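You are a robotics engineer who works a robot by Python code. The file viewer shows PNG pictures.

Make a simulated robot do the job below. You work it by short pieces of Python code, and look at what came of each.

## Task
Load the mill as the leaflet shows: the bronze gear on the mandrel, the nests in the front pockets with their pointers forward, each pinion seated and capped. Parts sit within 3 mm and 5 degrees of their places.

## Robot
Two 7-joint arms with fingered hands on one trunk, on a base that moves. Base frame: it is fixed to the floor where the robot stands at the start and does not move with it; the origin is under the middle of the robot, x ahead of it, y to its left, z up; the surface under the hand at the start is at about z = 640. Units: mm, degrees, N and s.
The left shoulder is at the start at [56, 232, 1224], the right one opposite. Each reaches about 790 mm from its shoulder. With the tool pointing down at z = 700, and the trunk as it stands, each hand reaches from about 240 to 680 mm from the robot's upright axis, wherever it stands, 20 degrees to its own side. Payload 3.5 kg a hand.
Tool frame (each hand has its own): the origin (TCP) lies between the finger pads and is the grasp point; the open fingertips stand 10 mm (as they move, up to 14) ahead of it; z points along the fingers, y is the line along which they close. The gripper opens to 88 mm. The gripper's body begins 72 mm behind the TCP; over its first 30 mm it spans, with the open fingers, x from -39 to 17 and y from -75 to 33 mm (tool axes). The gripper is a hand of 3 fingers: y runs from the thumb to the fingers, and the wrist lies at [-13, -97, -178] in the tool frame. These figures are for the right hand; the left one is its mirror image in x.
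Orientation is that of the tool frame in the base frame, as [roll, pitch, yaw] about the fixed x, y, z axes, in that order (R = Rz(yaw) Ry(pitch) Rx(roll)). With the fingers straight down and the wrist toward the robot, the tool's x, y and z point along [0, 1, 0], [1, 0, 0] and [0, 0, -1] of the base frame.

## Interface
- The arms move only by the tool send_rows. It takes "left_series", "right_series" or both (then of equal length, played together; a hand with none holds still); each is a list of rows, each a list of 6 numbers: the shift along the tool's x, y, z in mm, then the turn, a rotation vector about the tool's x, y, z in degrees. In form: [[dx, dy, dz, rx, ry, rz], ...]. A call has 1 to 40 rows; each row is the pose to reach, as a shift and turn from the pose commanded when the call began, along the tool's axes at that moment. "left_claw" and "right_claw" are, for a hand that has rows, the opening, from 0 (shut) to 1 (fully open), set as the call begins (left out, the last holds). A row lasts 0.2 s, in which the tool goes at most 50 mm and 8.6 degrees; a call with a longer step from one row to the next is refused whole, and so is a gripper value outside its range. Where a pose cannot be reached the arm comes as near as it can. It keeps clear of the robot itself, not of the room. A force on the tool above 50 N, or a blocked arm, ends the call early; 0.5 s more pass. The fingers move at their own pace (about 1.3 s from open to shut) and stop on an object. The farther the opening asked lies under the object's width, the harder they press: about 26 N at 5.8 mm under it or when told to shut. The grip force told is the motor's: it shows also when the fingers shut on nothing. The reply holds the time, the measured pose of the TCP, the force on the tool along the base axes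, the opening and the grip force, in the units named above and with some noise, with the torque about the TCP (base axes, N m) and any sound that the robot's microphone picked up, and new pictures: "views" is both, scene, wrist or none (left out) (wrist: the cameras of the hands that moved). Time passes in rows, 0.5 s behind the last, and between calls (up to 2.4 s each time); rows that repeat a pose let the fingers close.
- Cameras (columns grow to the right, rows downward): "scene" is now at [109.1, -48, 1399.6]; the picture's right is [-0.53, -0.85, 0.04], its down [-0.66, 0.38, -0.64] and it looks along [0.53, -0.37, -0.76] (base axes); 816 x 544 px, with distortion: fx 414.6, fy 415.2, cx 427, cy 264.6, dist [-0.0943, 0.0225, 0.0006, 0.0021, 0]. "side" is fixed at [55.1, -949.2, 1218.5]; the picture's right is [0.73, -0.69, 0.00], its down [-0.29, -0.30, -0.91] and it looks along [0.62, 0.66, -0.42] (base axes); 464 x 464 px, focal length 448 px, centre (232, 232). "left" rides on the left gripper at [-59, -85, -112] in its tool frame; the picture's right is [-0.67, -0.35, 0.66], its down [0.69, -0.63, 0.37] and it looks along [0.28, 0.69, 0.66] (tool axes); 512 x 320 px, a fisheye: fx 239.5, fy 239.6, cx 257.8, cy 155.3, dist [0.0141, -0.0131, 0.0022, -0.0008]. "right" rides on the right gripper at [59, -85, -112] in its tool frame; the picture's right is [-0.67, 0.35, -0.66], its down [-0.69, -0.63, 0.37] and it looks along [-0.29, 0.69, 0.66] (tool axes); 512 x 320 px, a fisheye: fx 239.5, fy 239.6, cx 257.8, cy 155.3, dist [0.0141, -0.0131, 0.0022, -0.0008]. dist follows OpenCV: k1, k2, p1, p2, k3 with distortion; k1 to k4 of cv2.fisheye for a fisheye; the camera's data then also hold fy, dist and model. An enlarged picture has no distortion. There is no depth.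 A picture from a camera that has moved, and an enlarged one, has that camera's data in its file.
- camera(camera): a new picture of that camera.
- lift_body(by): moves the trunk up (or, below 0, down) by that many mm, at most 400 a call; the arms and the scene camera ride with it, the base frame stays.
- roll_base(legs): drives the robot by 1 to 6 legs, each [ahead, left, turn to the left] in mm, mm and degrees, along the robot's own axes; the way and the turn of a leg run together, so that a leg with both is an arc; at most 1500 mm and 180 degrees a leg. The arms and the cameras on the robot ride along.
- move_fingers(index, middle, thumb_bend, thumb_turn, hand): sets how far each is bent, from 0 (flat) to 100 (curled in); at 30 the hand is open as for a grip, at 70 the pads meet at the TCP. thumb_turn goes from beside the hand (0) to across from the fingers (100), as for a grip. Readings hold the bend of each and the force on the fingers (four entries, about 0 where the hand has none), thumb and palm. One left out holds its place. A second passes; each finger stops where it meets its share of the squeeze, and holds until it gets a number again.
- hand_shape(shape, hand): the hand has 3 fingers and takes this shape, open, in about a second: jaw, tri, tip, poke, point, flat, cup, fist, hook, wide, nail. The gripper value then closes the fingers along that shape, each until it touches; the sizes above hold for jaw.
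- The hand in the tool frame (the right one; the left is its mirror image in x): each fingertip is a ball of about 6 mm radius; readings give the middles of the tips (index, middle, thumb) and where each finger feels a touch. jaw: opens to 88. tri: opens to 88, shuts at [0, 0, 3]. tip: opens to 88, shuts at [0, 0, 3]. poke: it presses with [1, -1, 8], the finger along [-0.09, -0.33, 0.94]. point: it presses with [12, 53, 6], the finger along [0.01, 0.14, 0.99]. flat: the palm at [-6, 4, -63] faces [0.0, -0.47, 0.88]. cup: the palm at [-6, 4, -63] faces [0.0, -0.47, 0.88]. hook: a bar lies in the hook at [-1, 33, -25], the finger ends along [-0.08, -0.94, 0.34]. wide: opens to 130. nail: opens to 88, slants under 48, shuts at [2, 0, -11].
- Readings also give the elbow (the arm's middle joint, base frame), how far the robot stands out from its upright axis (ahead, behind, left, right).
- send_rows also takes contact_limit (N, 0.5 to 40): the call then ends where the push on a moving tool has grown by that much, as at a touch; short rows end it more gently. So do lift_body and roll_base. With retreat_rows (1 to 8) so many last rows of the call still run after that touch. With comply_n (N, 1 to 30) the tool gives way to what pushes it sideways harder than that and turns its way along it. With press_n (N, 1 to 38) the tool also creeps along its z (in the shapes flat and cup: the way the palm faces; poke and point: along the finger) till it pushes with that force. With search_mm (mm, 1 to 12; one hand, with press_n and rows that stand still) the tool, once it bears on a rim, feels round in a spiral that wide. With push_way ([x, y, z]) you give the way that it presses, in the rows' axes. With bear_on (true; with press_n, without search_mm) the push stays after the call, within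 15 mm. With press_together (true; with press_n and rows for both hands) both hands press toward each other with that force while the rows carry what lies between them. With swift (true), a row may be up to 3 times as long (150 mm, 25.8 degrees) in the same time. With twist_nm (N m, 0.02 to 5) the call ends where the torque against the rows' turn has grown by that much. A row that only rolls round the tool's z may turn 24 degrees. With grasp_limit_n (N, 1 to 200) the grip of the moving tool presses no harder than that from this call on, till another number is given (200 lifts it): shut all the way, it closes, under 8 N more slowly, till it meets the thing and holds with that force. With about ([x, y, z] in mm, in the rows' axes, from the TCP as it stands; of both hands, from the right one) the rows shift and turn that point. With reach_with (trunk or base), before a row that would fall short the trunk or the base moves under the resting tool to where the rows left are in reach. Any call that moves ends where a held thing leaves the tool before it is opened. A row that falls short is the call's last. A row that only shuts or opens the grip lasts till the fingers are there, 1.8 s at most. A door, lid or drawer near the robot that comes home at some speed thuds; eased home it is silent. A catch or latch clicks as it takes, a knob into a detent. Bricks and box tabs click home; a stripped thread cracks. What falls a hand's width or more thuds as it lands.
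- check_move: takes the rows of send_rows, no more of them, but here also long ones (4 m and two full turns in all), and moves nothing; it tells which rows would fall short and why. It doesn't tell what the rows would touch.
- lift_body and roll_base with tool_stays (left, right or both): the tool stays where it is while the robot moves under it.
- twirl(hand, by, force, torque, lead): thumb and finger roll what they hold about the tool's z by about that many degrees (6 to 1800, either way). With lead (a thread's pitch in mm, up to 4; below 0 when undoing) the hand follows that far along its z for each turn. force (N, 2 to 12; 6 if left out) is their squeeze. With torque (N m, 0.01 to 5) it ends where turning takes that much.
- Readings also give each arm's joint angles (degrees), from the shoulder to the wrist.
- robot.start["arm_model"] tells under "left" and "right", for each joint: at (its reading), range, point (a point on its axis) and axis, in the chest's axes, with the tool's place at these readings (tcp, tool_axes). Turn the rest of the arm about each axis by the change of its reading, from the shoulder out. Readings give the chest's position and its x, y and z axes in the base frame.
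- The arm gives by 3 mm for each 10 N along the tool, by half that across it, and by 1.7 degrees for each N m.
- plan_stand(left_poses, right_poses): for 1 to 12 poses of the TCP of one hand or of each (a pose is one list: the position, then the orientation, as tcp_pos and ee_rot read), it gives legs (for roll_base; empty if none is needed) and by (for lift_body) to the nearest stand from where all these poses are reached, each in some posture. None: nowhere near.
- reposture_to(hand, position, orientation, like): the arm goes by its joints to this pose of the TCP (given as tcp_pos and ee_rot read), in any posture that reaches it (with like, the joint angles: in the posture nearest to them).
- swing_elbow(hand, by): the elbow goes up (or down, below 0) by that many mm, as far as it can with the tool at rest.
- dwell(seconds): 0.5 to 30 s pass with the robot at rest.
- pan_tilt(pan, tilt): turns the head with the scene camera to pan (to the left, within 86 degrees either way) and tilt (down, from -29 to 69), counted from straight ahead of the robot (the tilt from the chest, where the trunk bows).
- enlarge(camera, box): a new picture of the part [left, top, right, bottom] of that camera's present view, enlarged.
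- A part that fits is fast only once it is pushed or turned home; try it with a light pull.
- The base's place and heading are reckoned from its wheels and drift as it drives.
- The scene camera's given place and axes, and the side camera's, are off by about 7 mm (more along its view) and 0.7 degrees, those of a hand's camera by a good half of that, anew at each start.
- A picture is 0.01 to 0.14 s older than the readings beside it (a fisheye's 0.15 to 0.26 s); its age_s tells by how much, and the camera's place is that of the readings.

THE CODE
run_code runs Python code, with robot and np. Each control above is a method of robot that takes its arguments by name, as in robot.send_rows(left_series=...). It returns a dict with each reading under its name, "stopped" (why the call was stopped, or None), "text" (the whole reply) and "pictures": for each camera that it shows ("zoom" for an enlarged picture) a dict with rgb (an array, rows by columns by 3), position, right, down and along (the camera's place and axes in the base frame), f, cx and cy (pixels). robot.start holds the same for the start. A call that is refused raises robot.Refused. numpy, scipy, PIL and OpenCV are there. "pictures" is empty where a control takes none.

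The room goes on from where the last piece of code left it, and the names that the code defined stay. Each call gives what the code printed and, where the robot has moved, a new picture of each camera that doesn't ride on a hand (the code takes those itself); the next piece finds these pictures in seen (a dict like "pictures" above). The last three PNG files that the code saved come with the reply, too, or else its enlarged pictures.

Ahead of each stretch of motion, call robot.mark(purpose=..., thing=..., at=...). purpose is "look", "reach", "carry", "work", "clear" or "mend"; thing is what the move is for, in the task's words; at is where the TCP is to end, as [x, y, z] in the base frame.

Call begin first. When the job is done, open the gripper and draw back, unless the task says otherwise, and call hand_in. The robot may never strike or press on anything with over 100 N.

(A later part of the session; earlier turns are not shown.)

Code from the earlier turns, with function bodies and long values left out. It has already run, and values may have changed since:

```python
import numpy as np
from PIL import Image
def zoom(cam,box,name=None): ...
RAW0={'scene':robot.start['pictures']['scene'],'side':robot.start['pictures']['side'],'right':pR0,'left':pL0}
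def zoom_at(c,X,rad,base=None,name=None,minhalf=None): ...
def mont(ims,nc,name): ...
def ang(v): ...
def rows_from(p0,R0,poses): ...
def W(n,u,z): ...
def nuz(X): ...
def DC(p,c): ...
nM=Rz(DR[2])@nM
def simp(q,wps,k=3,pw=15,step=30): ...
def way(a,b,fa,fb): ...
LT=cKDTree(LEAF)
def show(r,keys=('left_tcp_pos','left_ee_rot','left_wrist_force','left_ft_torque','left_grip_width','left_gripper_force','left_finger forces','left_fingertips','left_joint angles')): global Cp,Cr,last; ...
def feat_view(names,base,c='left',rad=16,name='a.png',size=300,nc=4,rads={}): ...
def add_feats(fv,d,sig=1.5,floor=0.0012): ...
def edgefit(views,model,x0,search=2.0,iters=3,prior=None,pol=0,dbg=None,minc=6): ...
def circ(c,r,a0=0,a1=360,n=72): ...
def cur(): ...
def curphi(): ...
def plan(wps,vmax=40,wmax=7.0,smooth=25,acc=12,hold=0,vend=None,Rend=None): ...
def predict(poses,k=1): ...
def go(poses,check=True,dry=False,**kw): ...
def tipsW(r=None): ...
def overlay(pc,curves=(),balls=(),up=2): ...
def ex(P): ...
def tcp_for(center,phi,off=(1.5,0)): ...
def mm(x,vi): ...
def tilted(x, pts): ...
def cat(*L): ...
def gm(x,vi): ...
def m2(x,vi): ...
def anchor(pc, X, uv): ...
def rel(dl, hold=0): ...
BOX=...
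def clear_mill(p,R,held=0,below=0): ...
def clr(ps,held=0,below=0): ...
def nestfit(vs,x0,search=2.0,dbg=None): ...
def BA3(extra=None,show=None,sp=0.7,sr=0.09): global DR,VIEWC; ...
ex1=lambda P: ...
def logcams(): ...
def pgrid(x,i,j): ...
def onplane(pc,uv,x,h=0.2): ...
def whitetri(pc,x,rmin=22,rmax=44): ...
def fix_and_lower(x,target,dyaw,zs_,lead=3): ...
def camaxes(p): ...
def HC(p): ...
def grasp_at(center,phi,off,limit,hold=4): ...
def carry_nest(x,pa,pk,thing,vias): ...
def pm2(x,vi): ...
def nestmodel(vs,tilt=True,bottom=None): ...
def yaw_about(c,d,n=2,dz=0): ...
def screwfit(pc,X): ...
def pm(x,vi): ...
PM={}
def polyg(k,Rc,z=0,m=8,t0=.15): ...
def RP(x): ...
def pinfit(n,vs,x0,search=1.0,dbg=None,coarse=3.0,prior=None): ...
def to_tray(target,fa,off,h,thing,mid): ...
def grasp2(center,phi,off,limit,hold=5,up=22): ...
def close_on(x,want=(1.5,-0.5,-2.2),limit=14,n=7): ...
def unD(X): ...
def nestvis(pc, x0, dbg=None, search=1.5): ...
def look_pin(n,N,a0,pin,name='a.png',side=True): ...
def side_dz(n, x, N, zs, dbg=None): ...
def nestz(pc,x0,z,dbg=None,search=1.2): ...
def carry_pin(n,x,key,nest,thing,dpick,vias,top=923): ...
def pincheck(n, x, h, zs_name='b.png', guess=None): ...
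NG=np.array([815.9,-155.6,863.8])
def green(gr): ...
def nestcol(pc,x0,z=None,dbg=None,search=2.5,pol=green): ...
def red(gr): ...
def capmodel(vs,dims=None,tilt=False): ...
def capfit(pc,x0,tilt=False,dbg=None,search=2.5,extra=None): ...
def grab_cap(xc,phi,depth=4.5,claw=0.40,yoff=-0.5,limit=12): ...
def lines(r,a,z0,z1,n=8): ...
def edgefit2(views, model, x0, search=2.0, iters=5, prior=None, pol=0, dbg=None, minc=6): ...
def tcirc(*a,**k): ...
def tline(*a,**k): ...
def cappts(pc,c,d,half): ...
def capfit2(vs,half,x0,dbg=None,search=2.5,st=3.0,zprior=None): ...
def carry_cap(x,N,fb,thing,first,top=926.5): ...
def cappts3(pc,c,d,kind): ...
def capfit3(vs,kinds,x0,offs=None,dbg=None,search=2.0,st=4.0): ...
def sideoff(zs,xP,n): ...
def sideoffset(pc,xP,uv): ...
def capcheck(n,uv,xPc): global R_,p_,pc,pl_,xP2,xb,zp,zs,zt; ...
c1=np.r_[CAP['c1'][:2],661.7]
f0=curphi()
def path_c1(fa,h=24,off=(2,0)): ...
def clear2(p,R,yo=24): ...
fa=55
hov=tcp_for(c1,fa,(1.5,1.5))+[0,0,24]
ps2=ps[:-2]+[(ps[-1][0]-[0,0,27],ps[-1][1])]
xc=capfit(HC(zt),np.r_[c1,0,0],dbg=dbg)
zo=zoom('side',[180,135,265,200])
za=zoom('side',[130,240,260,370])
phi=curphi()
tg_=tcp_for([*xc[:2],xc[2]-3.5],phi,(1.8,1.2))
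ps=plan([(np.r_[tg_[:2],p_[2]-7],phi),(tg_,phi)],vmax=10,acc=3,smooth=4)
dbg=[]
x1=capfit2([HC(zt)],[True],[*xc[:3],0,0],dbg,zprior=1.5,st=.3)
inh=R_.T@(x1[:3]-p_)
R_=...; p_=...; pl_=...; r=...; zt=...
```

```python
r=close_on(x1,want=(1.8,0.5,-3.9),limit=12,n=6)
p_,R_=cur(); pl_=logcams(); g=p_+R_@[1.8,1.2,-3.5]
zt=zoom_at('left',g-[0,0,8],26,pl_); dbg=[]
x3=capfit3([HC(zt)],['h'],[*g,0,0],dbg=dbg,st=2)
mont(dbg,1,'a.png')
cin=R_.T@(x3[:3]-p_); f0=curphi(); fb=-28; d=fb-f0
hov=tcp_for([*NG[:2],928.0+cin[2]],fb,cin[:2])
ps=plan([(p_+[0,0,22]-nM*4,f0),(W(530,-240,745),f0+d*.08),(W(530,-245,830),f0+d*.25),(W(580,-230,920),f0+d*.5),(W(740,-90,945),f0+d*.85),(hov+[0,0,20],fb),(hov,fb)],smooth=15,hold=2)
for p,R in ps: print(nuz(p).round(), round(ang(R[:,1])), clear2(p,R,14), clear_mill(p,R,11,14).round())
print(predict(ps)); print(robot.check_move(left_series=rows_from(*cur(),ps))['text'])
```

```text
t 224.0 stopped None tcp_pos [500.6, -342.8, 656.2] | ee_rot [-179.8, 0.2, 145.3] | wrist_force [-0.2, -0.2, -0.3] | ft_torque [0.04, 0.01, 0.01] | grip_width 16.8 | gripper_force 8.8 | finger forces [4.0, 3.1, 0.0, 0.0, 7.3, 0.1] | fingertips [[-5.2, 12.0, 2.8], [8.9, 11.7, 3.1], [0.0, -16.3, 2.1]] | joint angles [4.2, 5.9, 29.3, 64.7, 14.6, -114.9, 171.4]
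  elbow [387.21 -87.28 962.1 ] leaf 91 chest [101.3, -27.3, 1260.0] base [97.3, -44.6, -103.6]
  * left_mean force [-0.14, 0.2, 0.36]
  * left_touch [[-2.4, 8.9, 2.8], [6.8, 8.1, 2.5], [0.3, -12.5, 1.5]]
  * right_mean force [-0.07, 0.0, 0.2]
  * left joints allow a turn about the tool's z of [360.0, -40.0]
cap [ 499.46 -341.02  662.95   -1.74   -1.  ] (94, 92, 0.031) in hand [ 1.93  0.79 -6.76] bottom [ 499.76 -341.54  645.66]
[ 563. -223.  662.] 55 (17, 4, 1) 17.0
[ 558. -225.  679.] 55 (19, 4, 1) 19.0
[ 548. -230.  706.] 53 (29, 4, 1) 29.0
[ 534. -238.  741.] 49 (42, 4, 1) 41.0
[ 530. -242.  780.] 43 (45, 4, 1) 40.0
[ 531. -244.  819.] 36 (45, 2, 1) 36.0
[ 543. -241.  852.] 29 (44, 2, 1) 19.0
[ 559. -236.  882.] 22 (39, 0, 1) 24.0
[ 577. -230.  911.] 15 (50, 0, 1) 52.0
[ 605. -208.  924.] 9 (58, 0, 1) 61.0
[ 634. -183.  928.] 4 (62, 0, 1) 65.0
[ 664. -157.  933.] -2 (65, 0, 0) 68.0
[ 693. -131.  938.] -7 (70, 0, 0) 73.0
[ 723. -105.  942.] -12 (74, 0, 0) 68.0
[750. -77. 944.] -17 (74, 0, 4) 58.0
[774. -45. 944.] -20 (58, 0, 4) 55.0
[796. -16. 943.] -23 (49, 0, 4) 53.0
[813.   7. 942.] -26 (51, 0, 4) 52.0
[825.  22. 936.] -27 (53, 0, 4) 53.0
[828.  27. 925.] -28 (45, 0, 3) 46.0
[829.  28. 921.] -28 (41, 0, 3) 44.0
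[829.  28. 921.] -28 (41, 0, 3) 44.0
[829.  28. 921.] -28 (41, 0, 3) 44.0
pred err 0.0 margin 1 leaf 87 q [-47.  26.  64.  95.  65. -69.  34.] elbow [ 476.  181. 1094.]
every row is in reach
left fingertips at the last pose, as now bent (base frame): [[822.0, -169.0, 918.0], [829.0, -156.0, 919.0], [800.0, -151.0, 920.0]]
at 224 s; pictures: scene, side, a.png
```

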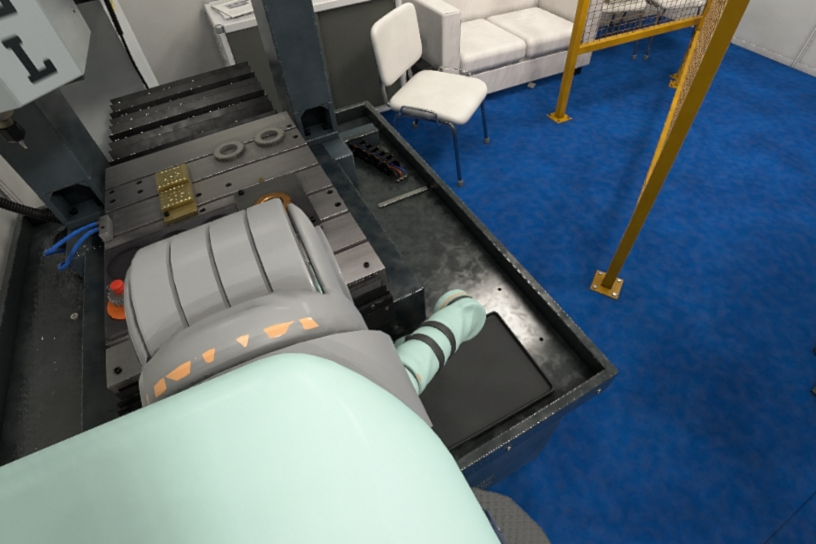

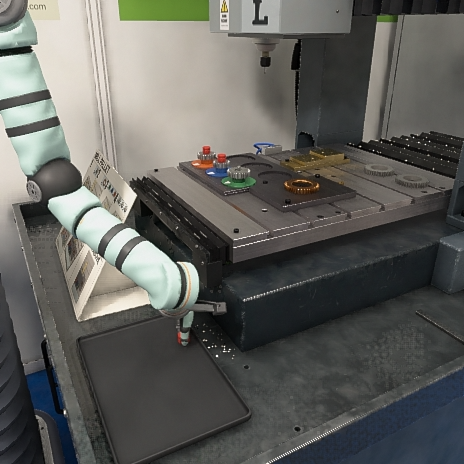

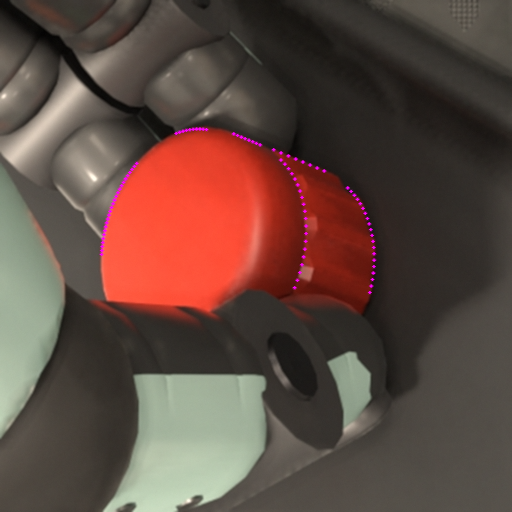

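```python
robot.mark(purpose='carry',thing='third cap onto the green nest',at=[float(v) for v in hov-[0,0,18.5]])
r=go(ps)
pl_=logcams(); p_,R_=cur(); g=p_+R_@cin
zt=zoom_at('left',g-[0,0,8],26,pl_); dbg=[]
x3=capfit3([HC(zt)],['h'],[*g,0,0],dbg=dbg,st=3)
zp=zoom_at('left',np.r_[NG[:2],892],34,pl_); dbg2=[]
xP=pinfit('hex',[HC(zp)],[*NG[:2],892,0,0,18],dbg=dbg2,prior=lambda x:x[3:5]/.2,coarse=4.5)
zs=zoom_at('side',unD(np.r_[xP[:2],903]),32,RAW0['side'])
mont(dbg,1,'a.png'); mont(dbg2,1,'b.png'); Image.fromarray(np.asarray(zs['rgb'])).save('c.png')
```

```text
t 229.5 stopped None tcp_pos [813.1, -157.6, 921.6] | ee_rot [-179.9, -0.2, 61.7] | wrist_force [-0.1, 0.5, -0.8] | ft_torque [0.02, -0.01, 0.0] | grip_width 16.0 | gripper_force 9.1 | finger forces [4.4, 4.8, 0.0, 0.0, 7.6, 0.0] | fingertips [[-5.0, 10.4, 3.0], [8.8, 11.2, 4.2], [0.0, -16.3, 2.1]] | joint angles [-50.5, 27.8, 60.0, 94.8, 65.0, -64.6, 36.7]
  elbow [ 478.16  190.93 1117.9 ] leaf 157 chest [101.5, -24.4, 1264.0] base [97.3, -44.6, -103.6]
  * left_mean force [0.25, 0.12, 0.01]
  * left_touch [[-3.3, 7.6, 3.5], [7.3, 9.4, 3.4], [1.6, -12.5, 1.7]]
  * right_mean force [0.1, 0.1, 0.0]
  * left joints allow a turn about the tool's z of [110.0, -150.0]
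cap [ 815.68 -155.21  927.76   -1.47    4.03] (94, 92, 0.03) in hand [ 3.35  1.13 -6.16] bottom [ 814.47 -155.65  910.51]
hex [ 813.64 -156.54  893.23   -0.01   -0.06   17.92] (373, 309, 0.069) in hand [ 1.09  0.02 28.37]
at 230 s; pictures: scene, side, a.png, b.png, c.png
```

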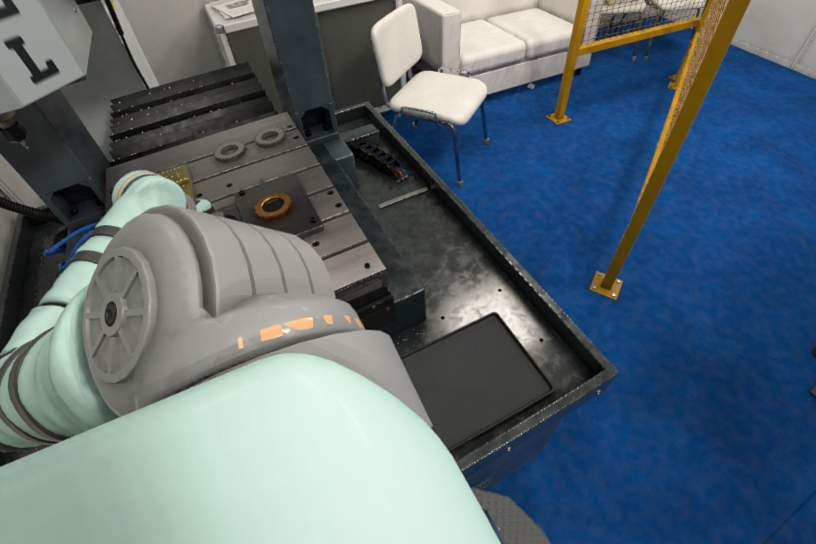

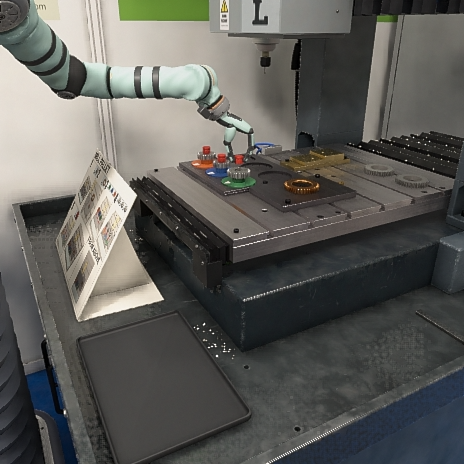

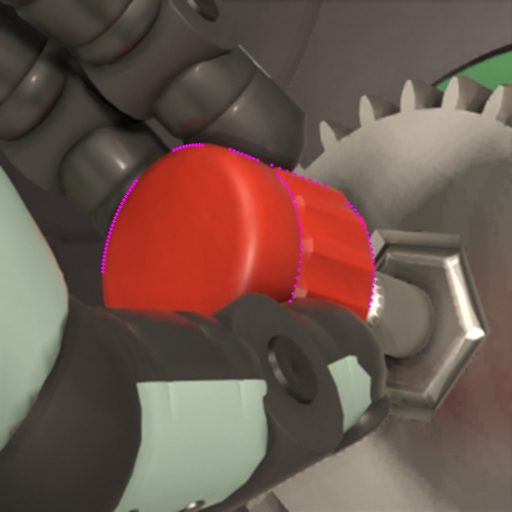

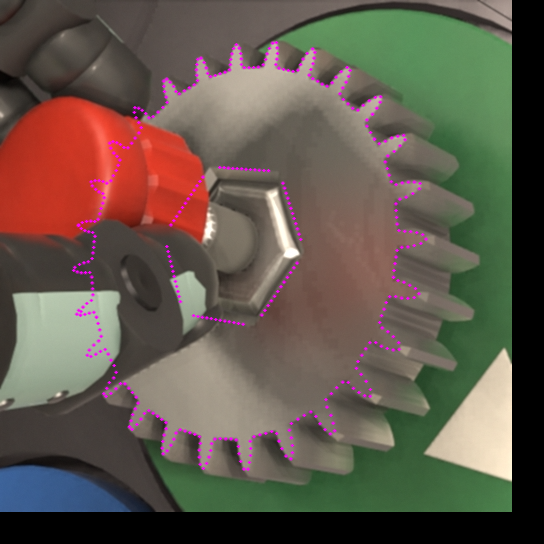

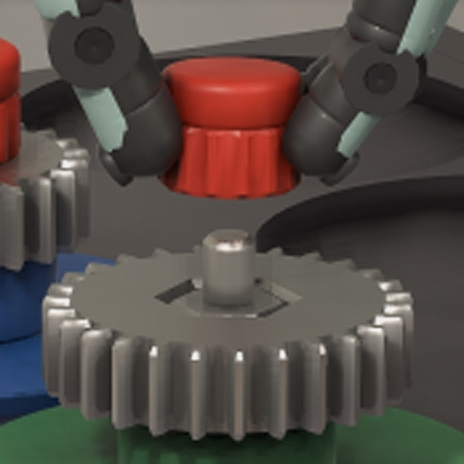

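```python
pc=DC(zs,'side'); UVG=(229.3,237.5); off=sideoffset(pc,xP,UVG); dbg=[]
_c3=cappts3
def cappts3(pc,c,d,kind):
    if kind=='h': return _c3(pc,c,d,kind)
    a=ang(pc['position']-c); R1,HB,HH,R2=d; v=pc['position']-c; el=np.arctan2(v[2],np.hypot(*v[:2])); e=1.6
    top=lambda a0,a1,n:tcirc([0,0,-e+e*np.cos(el)],R1-e+e*np.sin(el),a0,a1,n)
    return cat(top(a+105,a+255,50),tcirc([0,0,-HB],R1-.2,a-45,a+45,20),tcirc([0,0,-HH],R2,a-70,a+70,30))
xb=capfit3([HC(zt),pc],['h','s'],x3,offs=[np.zeros(3),off],dbg=dbg,st=6)
mont(dbg,2,'a.png'); print(xP)
Image.fromarray(overlay(pc,[PM['hex']['xy']@RP(xP).T+xP[:3]+off],up=2)).save('b.png')
```

```text
cap [ 814.92 -155.27  928.25   -1.12    2.4 ] (194, 183, 0.073) in hand [ 2.94  0.48 -6.64] bottom [ 814.19 -155.6   910.97]
[ 813.64 -156.54  893.23   -0.01   -0.06   17.92]
at 230 s; pictures: a.png, b.png
```

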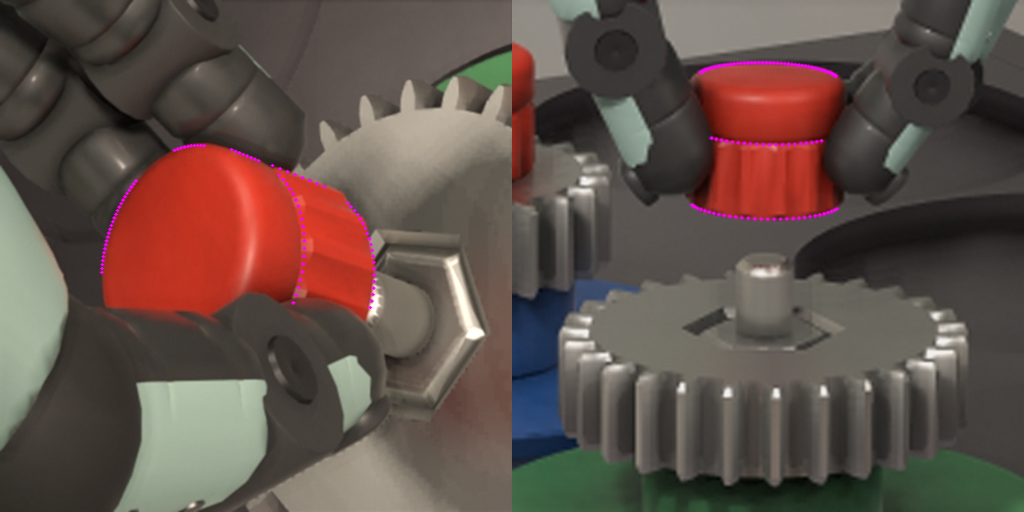

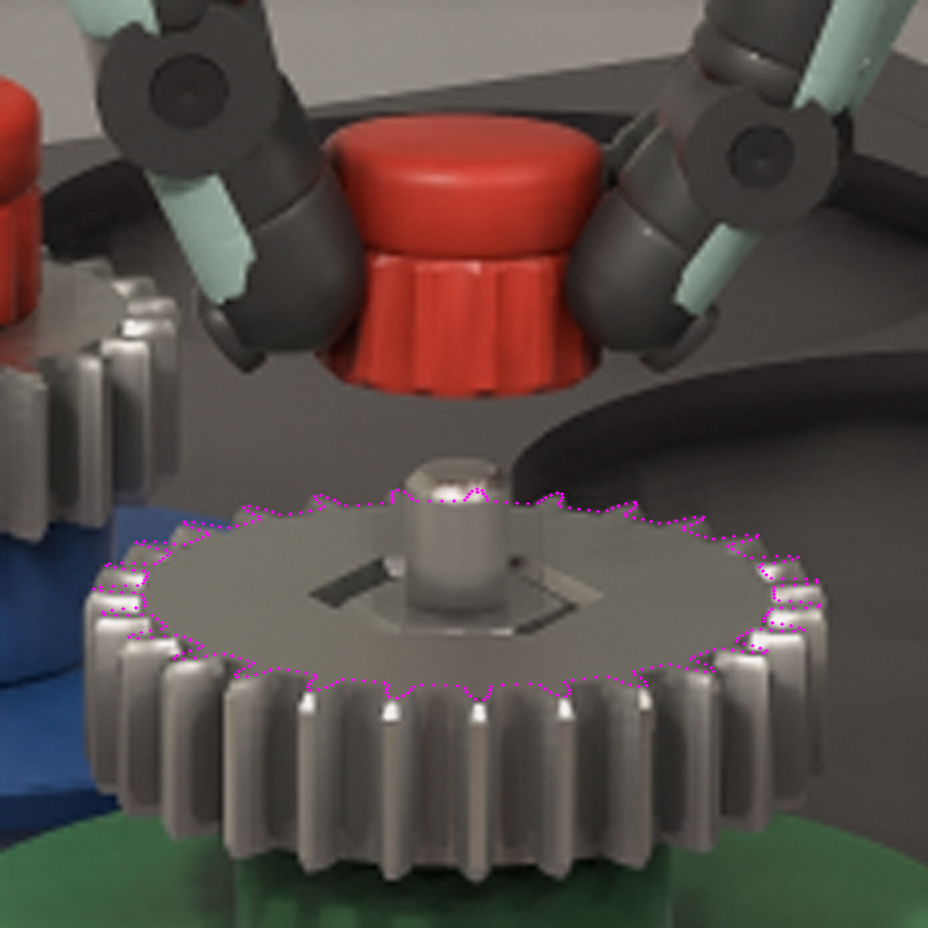

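```python
xx=xb.copy(); xx[3:5]=[-1.0,2.3]
p0,R0=cur(); cin=R0.T@(xb[:3]-p0)
ps=fix_and_lower(xx,xP[:2],0,[1.8,4.4,6.8,6.8,6.8],lead=3)
r=go(ps); xP2=xP.copy()
capcheck('hex',UVG,xP)
```

```text
t 230.6 stopped None tcp_pos [811.9, -159.5, 914.1] | ee_rot [178.7, -2.6, 61.8] | wrist_force [0.7, 0.1, 0.1] | ft_torque [0.0, 0.01, -0.01] | grip_width 16.0 | gripper_force 8.6 | finger forces [4.3, 4.7, 0.0, 0.0, 7.8, 0.1] | fingertips [[-5.0, 10.4, 3.0], [8.8, 11.2, 4.2], [0.0, -16.3, 2.1]] | joint angles [-49.3, 26.7, 59.1, 95.8, 59.8, -63.9, 37.7]
  elbow [ 474.98  186.41 1107.6 ] leaf 149 chest [101.5, -24.5, 1264.0] base [97.3, -44.6, -103.6]
  * left_mean force [-0.5, 0.15, 0.18]
  * left_touch [[-3.3, 8.6, 3.3], [7.4, 9.0, 3.5], [1.4, -12.5, 1.3]]
  * right_mean force [0.26, 0.17, -0.15]
  * left joints allow a turn about the tool's z of [120.0, -150.0]
hex [ 813.37 -155.81  891.64    0.02    0.08   18.02] (342, 281, 0.059) in hand [ 2.92 -0.96 22.6 ]
cap [ 814.22 -157.29  920.28    0.51    1.17] (194, 160, 0.077) in hand [ 3.32  1.13 -6.01] bottom [ 813.86 -157.13  902.99]
gap 11.344413923145112
at 231 s; pictures: scene, side, a.png, c.png
```

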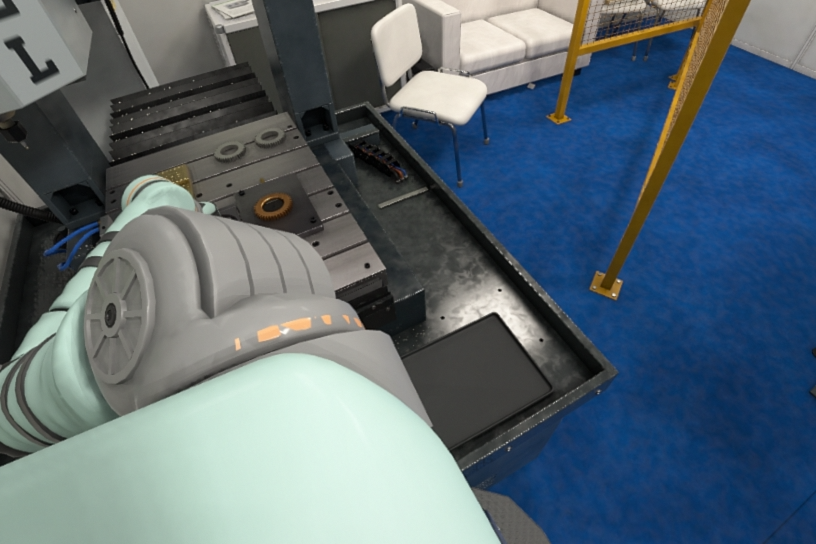

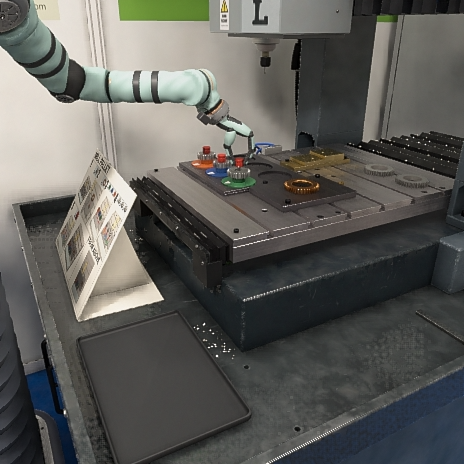

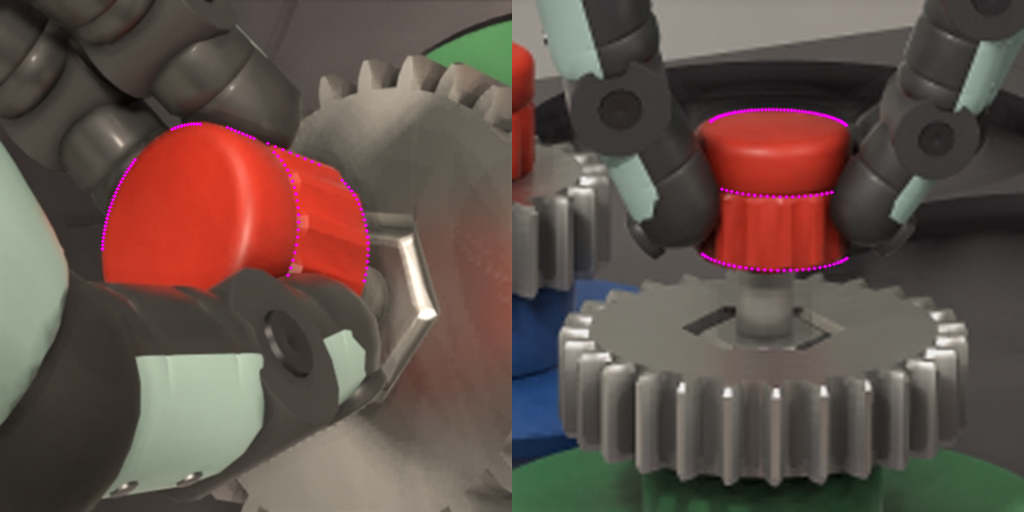

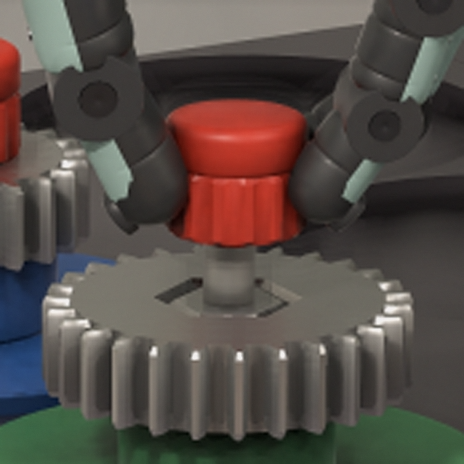

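```python
d=np.array([-0.55,1.3])
ps=rel([[*(d*.7),-0.3],[*d,-1.0]]+[[*d,-z] for z in (2.4,4,6,8,10,11.5,12.6,13.4)])
r=go(ps,contact_limit=7)
capcheck('hex',UVG,xP)
```

```text
t 233.1 stopped None tcp_pos [812.6, -157.7, 902.6] | ee_rot [178.6, -2.5, 61.9] | wrist_force [2.0, 0.4, 2.5] | ft_torque [-0.01, -0.02, 0.03] | grip_width 15.5 | gripper_force 11.8 | finger forces [6.3, 7.5, 0.1, 0.1, 10.7, 0.0] | fingertips [[-5.0, 10.4, 3.0], [8.8, 11.2, 4.2], [0.3, -15.6, 2.3]] | joint angles [-48.4, 26.0, 58.3, 94.5, 58.5, -62.1, 36.5]
  elbow [ 473.63  182.   1100.2 ] leaf 142 chest [101.3, -24.2, 1264.0] base [97.3, -44.6, -103.6]
  * left_touch [[-2.6, 7.9, 3.6], [7.4, 8.8, 4.2], [-0.6, -11.4, 2.3]]
  * left joints allow a turn about the tool's z of [110.0, -150.0]
hex [ 814.39 -154.97  892.34    0.06    0.12   18.29] (313, 249, 0.074) in hand [ 2.8   0.04 10.4 ]
cap [ 814.88 -155.25  909.64    1.39    1.23] (189, 166, 0.069) in hand [ 3.54  1.03 -6.87] bottom [ 814.51 -154.83  892.35]
gap 0.0016178391551875393
at 233 s; pictures: scene, side, a.png, c.png
```

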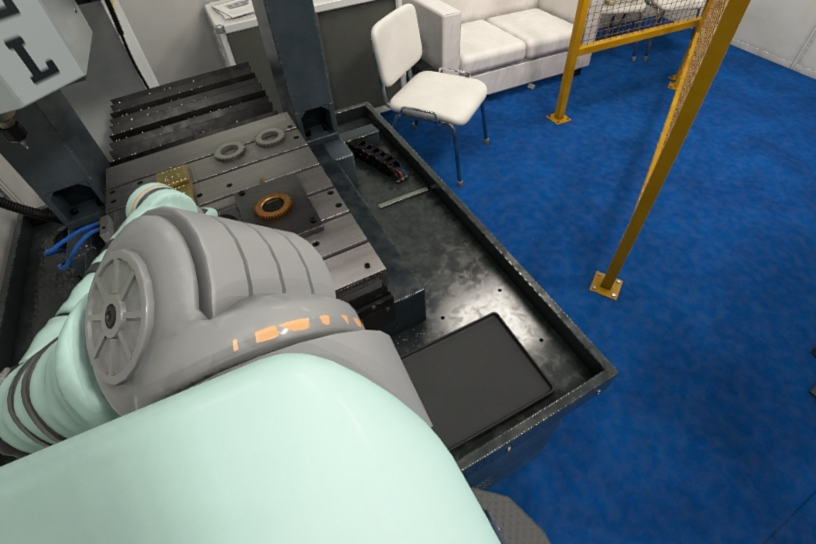

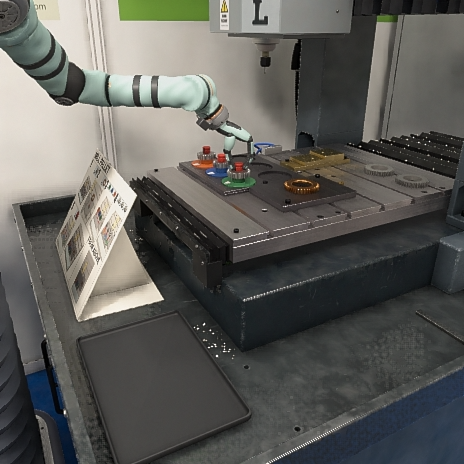

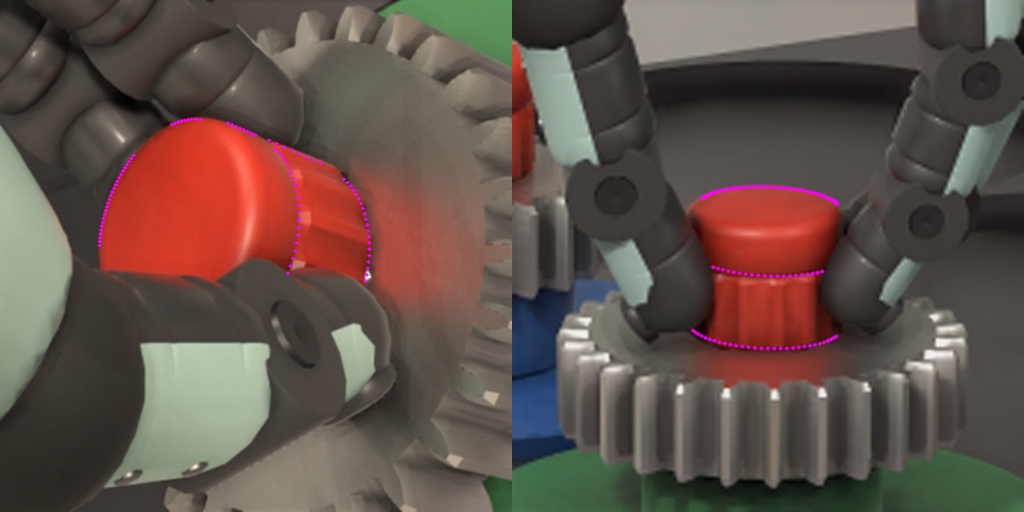

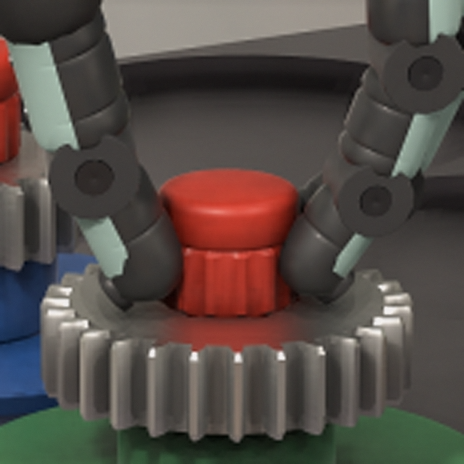

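```python
p_,R_=cur(); end=W(630,-90,1010)
robot.mark(purpose='clear',thing='cap on the green nest',at=[float(v) for v in end])
r=robot.send_rows(left_series=[[0,0,-1.2,0,0,0]],left_claw=0.42); show(r)
zs=zoom_at('side',unD(np.r_[xP[:2],903]),32,RAW0['side'])
p_,R_=cur(); f0=curphi()
ps=plan([(p_+[0,0,55],f0),(end,-40)],smooth=15)
print(len(ps),predict(ps),clr(ps)); print(np.array([p-p_ for p,R in ps]).round().tolist())
print(robot.check_move(left_series=rows_from(*cur(),ps))['text'])
```

```text
t 233.8 stopped None tcp_pos [812.3, -157.9, 903.0] | ee_rot [178.9, -2.4, 61.7] | wrist_force [-0.2, 0.6, -0.1] | ft_torque [-0.03, 0.02, -0.01] | grip_width 18.4 | gripper_force 0.1 | finger forces [0.1, 0.2, 0.0, 0.0, 0.2, 0.1] | fingertips [[-6.4, 13.0, 3.4], [9.0, 14.5, 4.0], [-0.1, -16.9, 2.4]] | joint angles [-48.5, 26.0, 58.3, 94.7, 58.6, -62.3, 36.6]
  elbow [ 472.8   182.94 1100.7 ] leaf 142 chest [101.6, -24.5, 1264.0] base [97.3, -44.6, -103.6]
  * left joints allow a turn about the tool's z of [110.0, -150.0]
12 pred err 22.5 margin 0 leaf 144 q [ -52.   16.   57.  144.   67. -100.   68.] elbow [ 422.  205. 1093.] [ 34.  45.  67.  78.  85.  99. 120. 118. 109. 105. 103. 102.]
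[[-0.0, -0.0, 5.0], [-0.0, -0.0, 21.0], [-3.0, -1.0, 46.0], [-31.0, -10.0, 62.0], [-66.0, -21.0, 71.0], [-100.0, -32.0, 79.0], [-134.0, -43.0, 87.0], [-164.0, -53.0, 94.0], [-188.0, -60.0, 100.0], [-205.0, -65.0, 104.0], [-215.0, -69.0, 106.0], [-218.0, -70.0, 107.0]]
left hand would fall short: row 10, 11, 12 (row 10: joint 1, 4 at its end (1 is at the shoulder); short by 3.0 mm and 0.0 degrees; another posture of the arm reaches the last pose; with reach_with the robot looks for a place from which the rows are in reach)
left fingertips at the last pose, as now bent (base frame): [[609.0, -247.0, 1006.0], [619.0, -237.0, 1006.0], [576.0, -214.0, 1006.0]]
at 234 s; pictures: scene, side, 734_zoom.png
```

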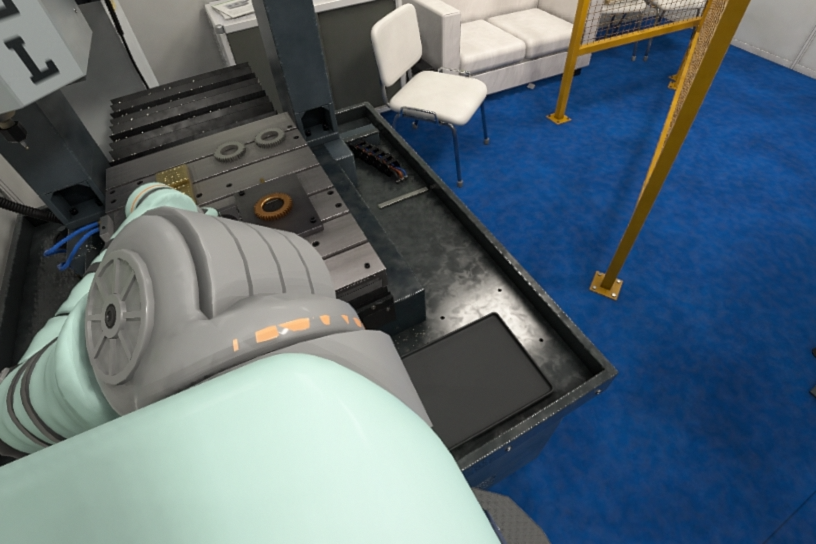

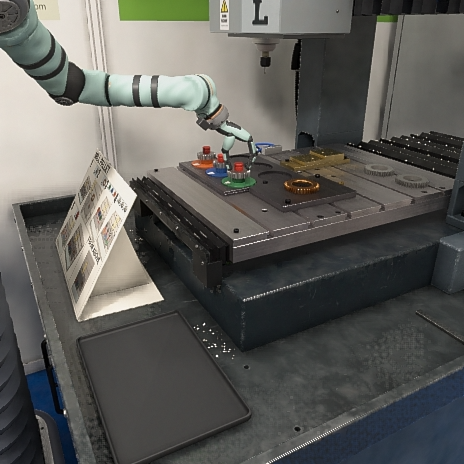

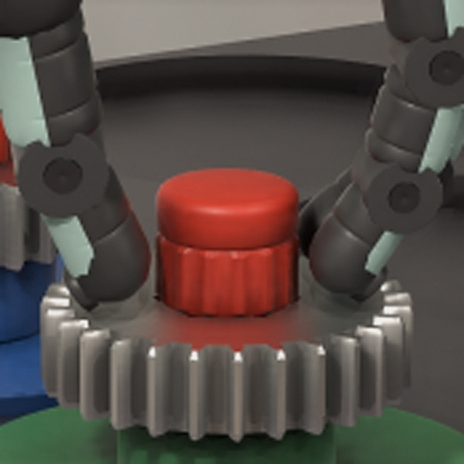

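```python
end=W(600,-250,965)
ps=plan([(p_+[0,0,52],f0),(end,-35)],smooth=15)
c=clr(ps); print(len(ps),predict(ps),c); assert c.min()>25
robot.mark(purpose='clear',thing='cap on the green nest',at=[float(v) for v in end])
r=go(ps,left_claw=1.0)
zo=zoom('side',[180,135,265,200]); zg=zoom('side',[265,160,340,215]); zl=zoom('side',[40,130,190,330])
```

```text
15 pred err 0.0 margin 6 leaf 66 q [ -20.   24.   29.  138.   51. -128.   96.] elbow [ 480.   49. 1007.] [ 34.  46.  66.  68.  69.  72.  81.  95. 101. 102. 103. 104. 107. 110. 111.]
t 238.2 stopped None tcp_pos [531.4, -377.6, 964.1] | ee_rot [179.7, -0.3, 55.2] | wrist_force [0.5, 0.7, 0.0] | ft_torque [-0.01, 0.06, 0.02] | grip_width 86.8 | gripper_force 0.0 | finger forces [0.0, 0.0, 0.0, 0.0, 0.0, 0.0] | fingertips [[-4.6, 48.7, 2.9], [9.1, 50.3, 3.9], [0.1, -49.3, 1.4]] | joint angles [-20.4, 25.0, 29.1, 137.8, 51.0, -127.9, 97.0]
  elbow [ 483.93   47.02 1007.4 ] leaf 64 chest [102.5, -25.8, 1262.1] base [97.3, -44.6, -103.6]
  * left joints allow a turn about the tool's z of [320.0, -160.0]
at 238 s; pictures: scene, side, 739_zoom.png, 740_zoom.png, 741_zoom.png
```

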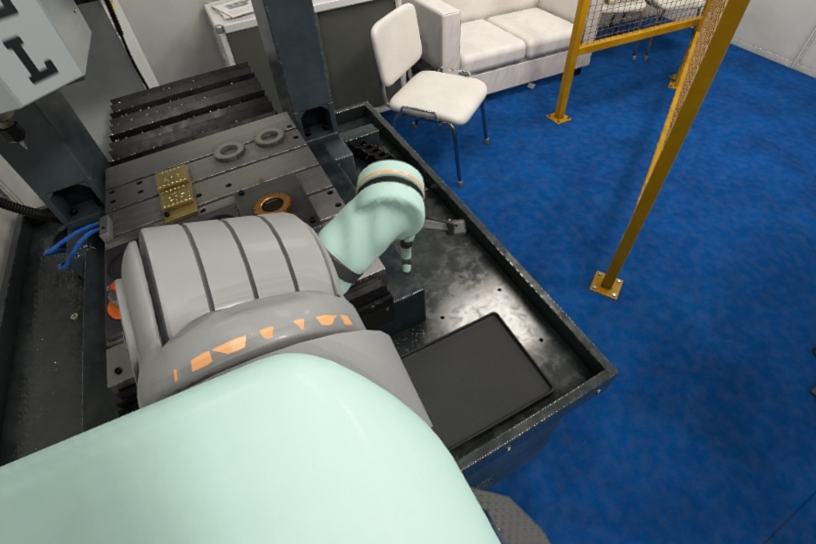

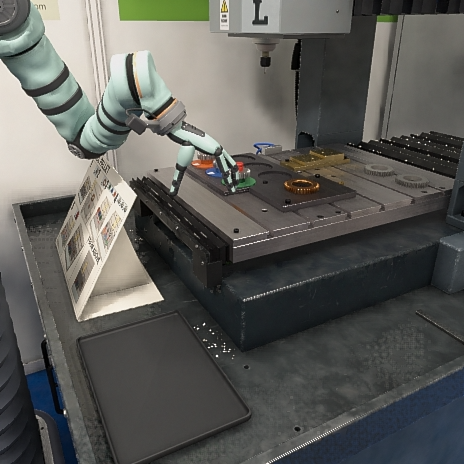

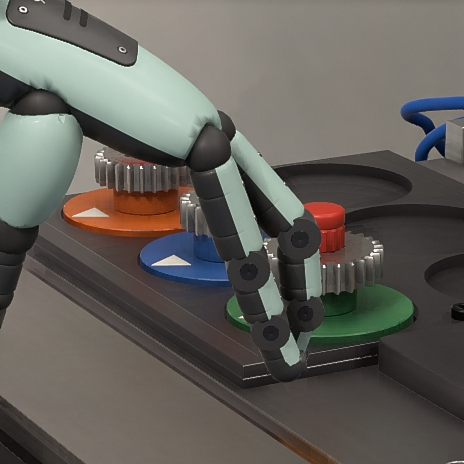

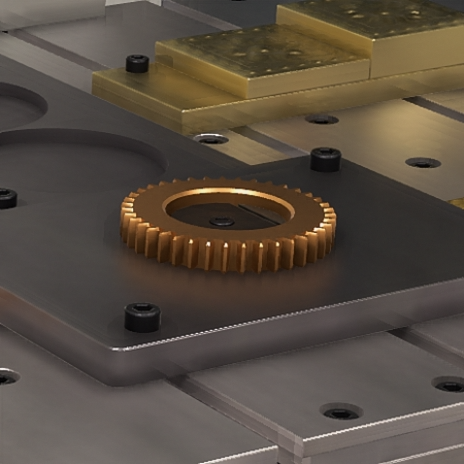

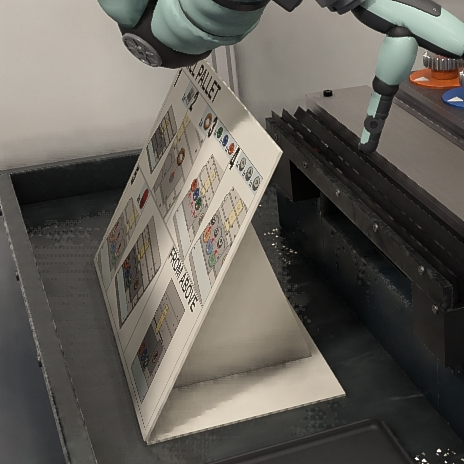

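```python
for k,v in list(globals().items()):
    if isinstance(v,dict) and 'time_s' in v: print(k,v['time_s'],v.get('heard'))
zs_rel=zs
e=robot.enlarge(camera='side',box=[222,152,258,188]); print(e['text'][:400], [k for k in e if k!='pictures'])
zs2=zoom_at('side',unD(np.r_[xP[:2],903]),32,RAW0['side'])
pl_=logcams()
Image.fromarray(np.asarray(pl_['rgb'])).save('a.png')
Image.fromarray(np.hstack([np.asarray(zs_rel['rgb']),np.asarray(zs2['rgb'])])).resize((1856,928),Image.LANCZOS).save('b.png')
```

```text
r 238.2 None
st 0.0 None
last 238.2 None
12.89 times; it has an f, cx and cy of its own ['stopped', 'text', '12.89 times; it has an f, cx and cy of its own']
at 238 s; pictures: a.png, b.png
```

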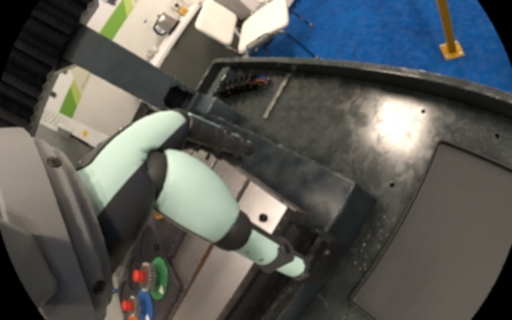

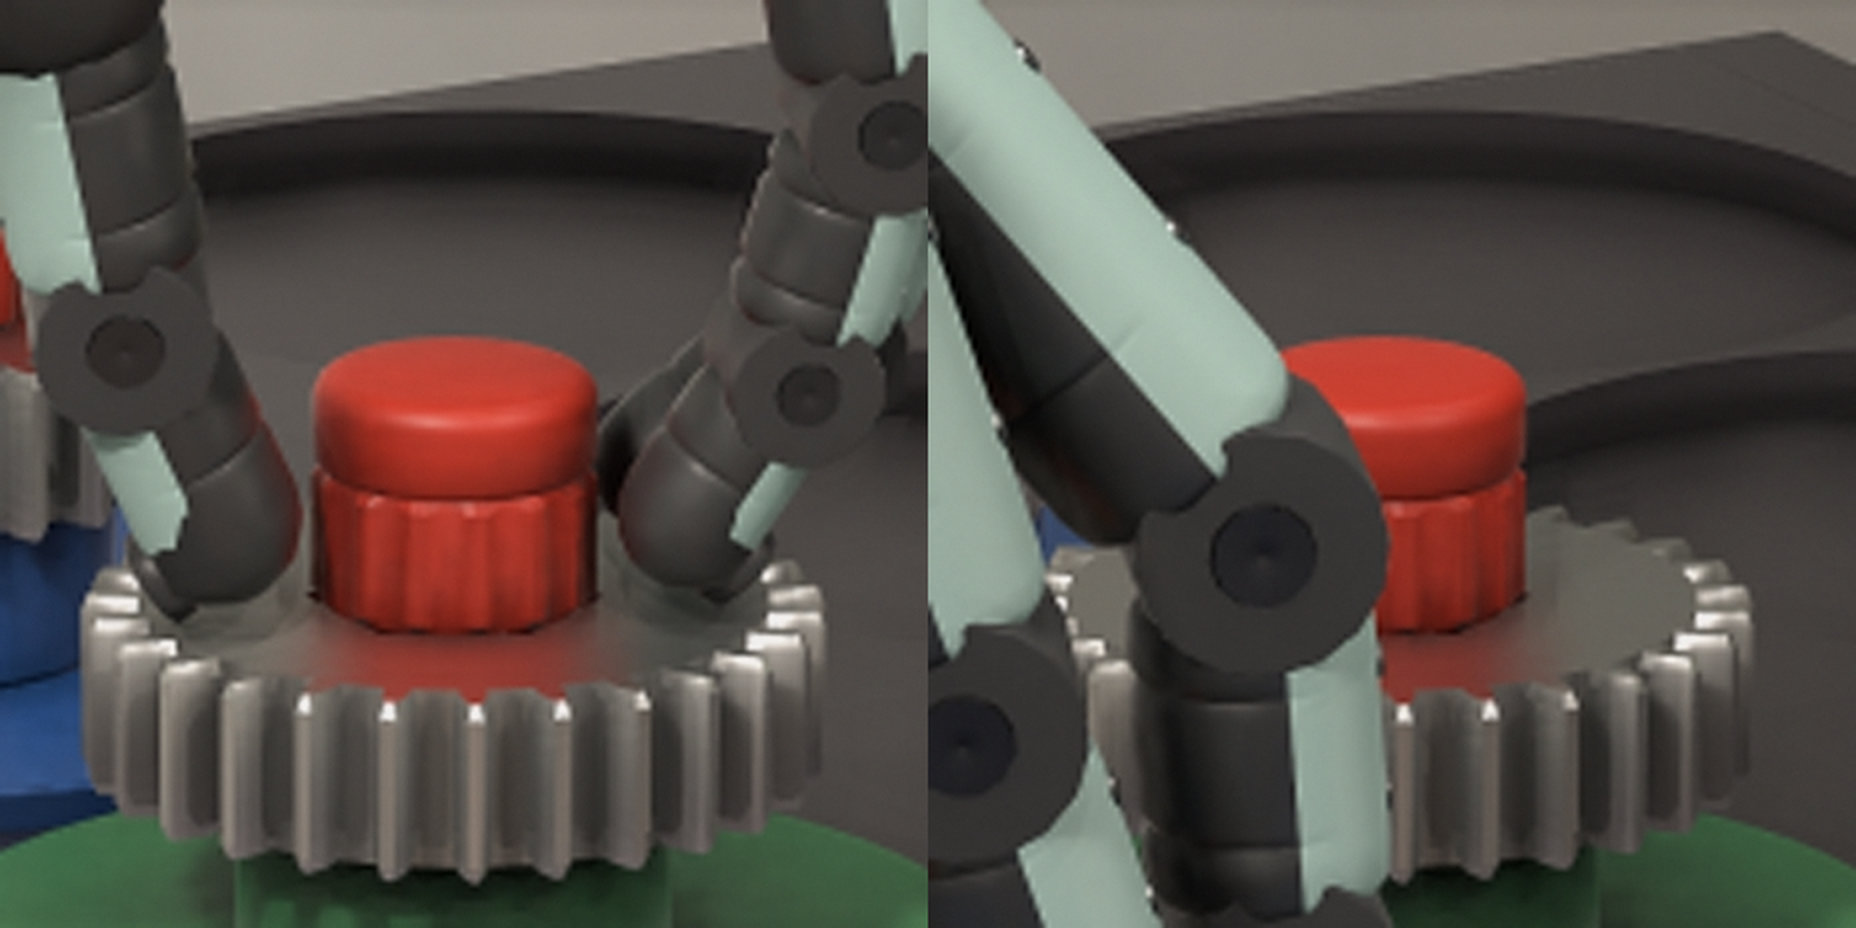

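```python
CG=np.array([814.5,-155.0,909.6]); fb=-28
hov=tcp_for(CG,fb,(2,1))+[0,0,20]
robot.mark(purpose='reach',thing='cap on the green nest',at=[float(v) for v in hov-[0,0,23.5]])
ps=plan([(hov+[0,0,22],fb),(hov,fb)],smooth=15,hold=2)
c=clr(ps); print(len(ps),predict(ps),c); print([nuz(p).round().tolist() for p,R in ps]); assert c.min()>25
r=go(ps,left_claw=0.42)
pl_=logcams(); p_,R_=cur()
zp=zoom_at('left',xP[:3],36,pl_); dbg2=[]
xP2=pinfit('hex',[HC(zp)],[814.4,-155,892.3,0,0,18],dbg=dbg2,prior=lambda x:x[3:5]/.2,coarse=4.5)
g=np.r_[xP2[:2],xP2[2]+17.3]; zt=zoom_at('left',g-[0,0,8],26,pl_); dbg=[]
zs=zoom_at('side',unD(np.r_[xP[:2],903]),32,RAW0['side']); pc=DC(zs,'side'); off=sideoffset(pc,xP2,UVG)
xb=capfit3([HC(zt),pc],['h','s'],[*g,0,0],offs=[np.zeros(3),off],dbg=dbg,st=3)
print('gap',xb[2]-17.3-xP2[2]); zo=zoom('side',[180,135,265,200])
mont(dbg,2,'a.png'); mont(dbg2,1,'b.png'); Image.fromarray(np.asarray(zo['rgb'])).save('c.png')
```

```text
16 pred err 0.0 margin 6 leaf 66 q [-47.  25.  64.  97.  65. -70.  36.] elbow [ 475.  184. 1097.] [109. 105. 102. 100.  99.  95.  80.  69.  66.  64.  65.  61.  53.  51.  51.  51.]
[[605.0, -246.0, 964.0], [616.0, -233.0, 963.0], [633.0, -212.0, 962.0], [656.0, -184.0, 961.0], [680.0, -154.0, 960.0], [704.0, -125.0, 958.0], [728.0, -95.0, 957.0], [752.0, -65.0, 956.0], [775.0, -36.0, 954.0], [797.0, -9.0, 953.0], [814.0, 11.0, 952.0], [824.0, 24.0, 944.0], [827.0, 27.0, 933.0], [827.0, 28.0, 930.0], [827.0, 28.0, 930.0], [827.0, 28.0, 930.0]]
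t 242.1 stopped None tcp_pos [811.0, -156.9, 927.7] | ee_rot [-179.9, 0.4, 62.0] | wrist_force [0.5, 0.0, 0.4] | ft_torque [-0.04, 0.03, 0.0] | grip_width 37.1 | gripper_force 0.0 | finger forces [0.1, 0.0, 0.0, 0.1, 0.1, 0.0] | fingertips [[-5.2, 23.8, 2.6], [8.8, 24.6, 2.6], [-0.2, -25.9, 3.8]] | joint angles [-50.2, 27.0, 61.7, 96.1, 65.9, -66.7, 37.0]
  elbow [ 475.93  189.91 1112.6 ] leaf 155 chest [101.8, -25.9, 1261.1] base [97.3, -44.6, -103.6]
  * left_mean force [0.13, 0.09, -0.11]
  * right_mean force [0.01, 0.13, 0.21]
  * left joints allow a turn about the tool's z of [110.0, -150.0]
hex [ 813.65 -156.74  893.19    0.07   -0.21   17.88] (369, 308, 0.09) in hand [ 1.62  2.33 34.5 ]
cap [ 813.68 -156.93  910.59    1.13    0.44] (194, 162, 0.076) in hand [ 1.35  2.41 17.09] bottom [ 813.55 -156.59  893.3 ]
gap 0.10704853973675199
at 242 s; pictures: scene, side, a.png, b.png, c.png
```

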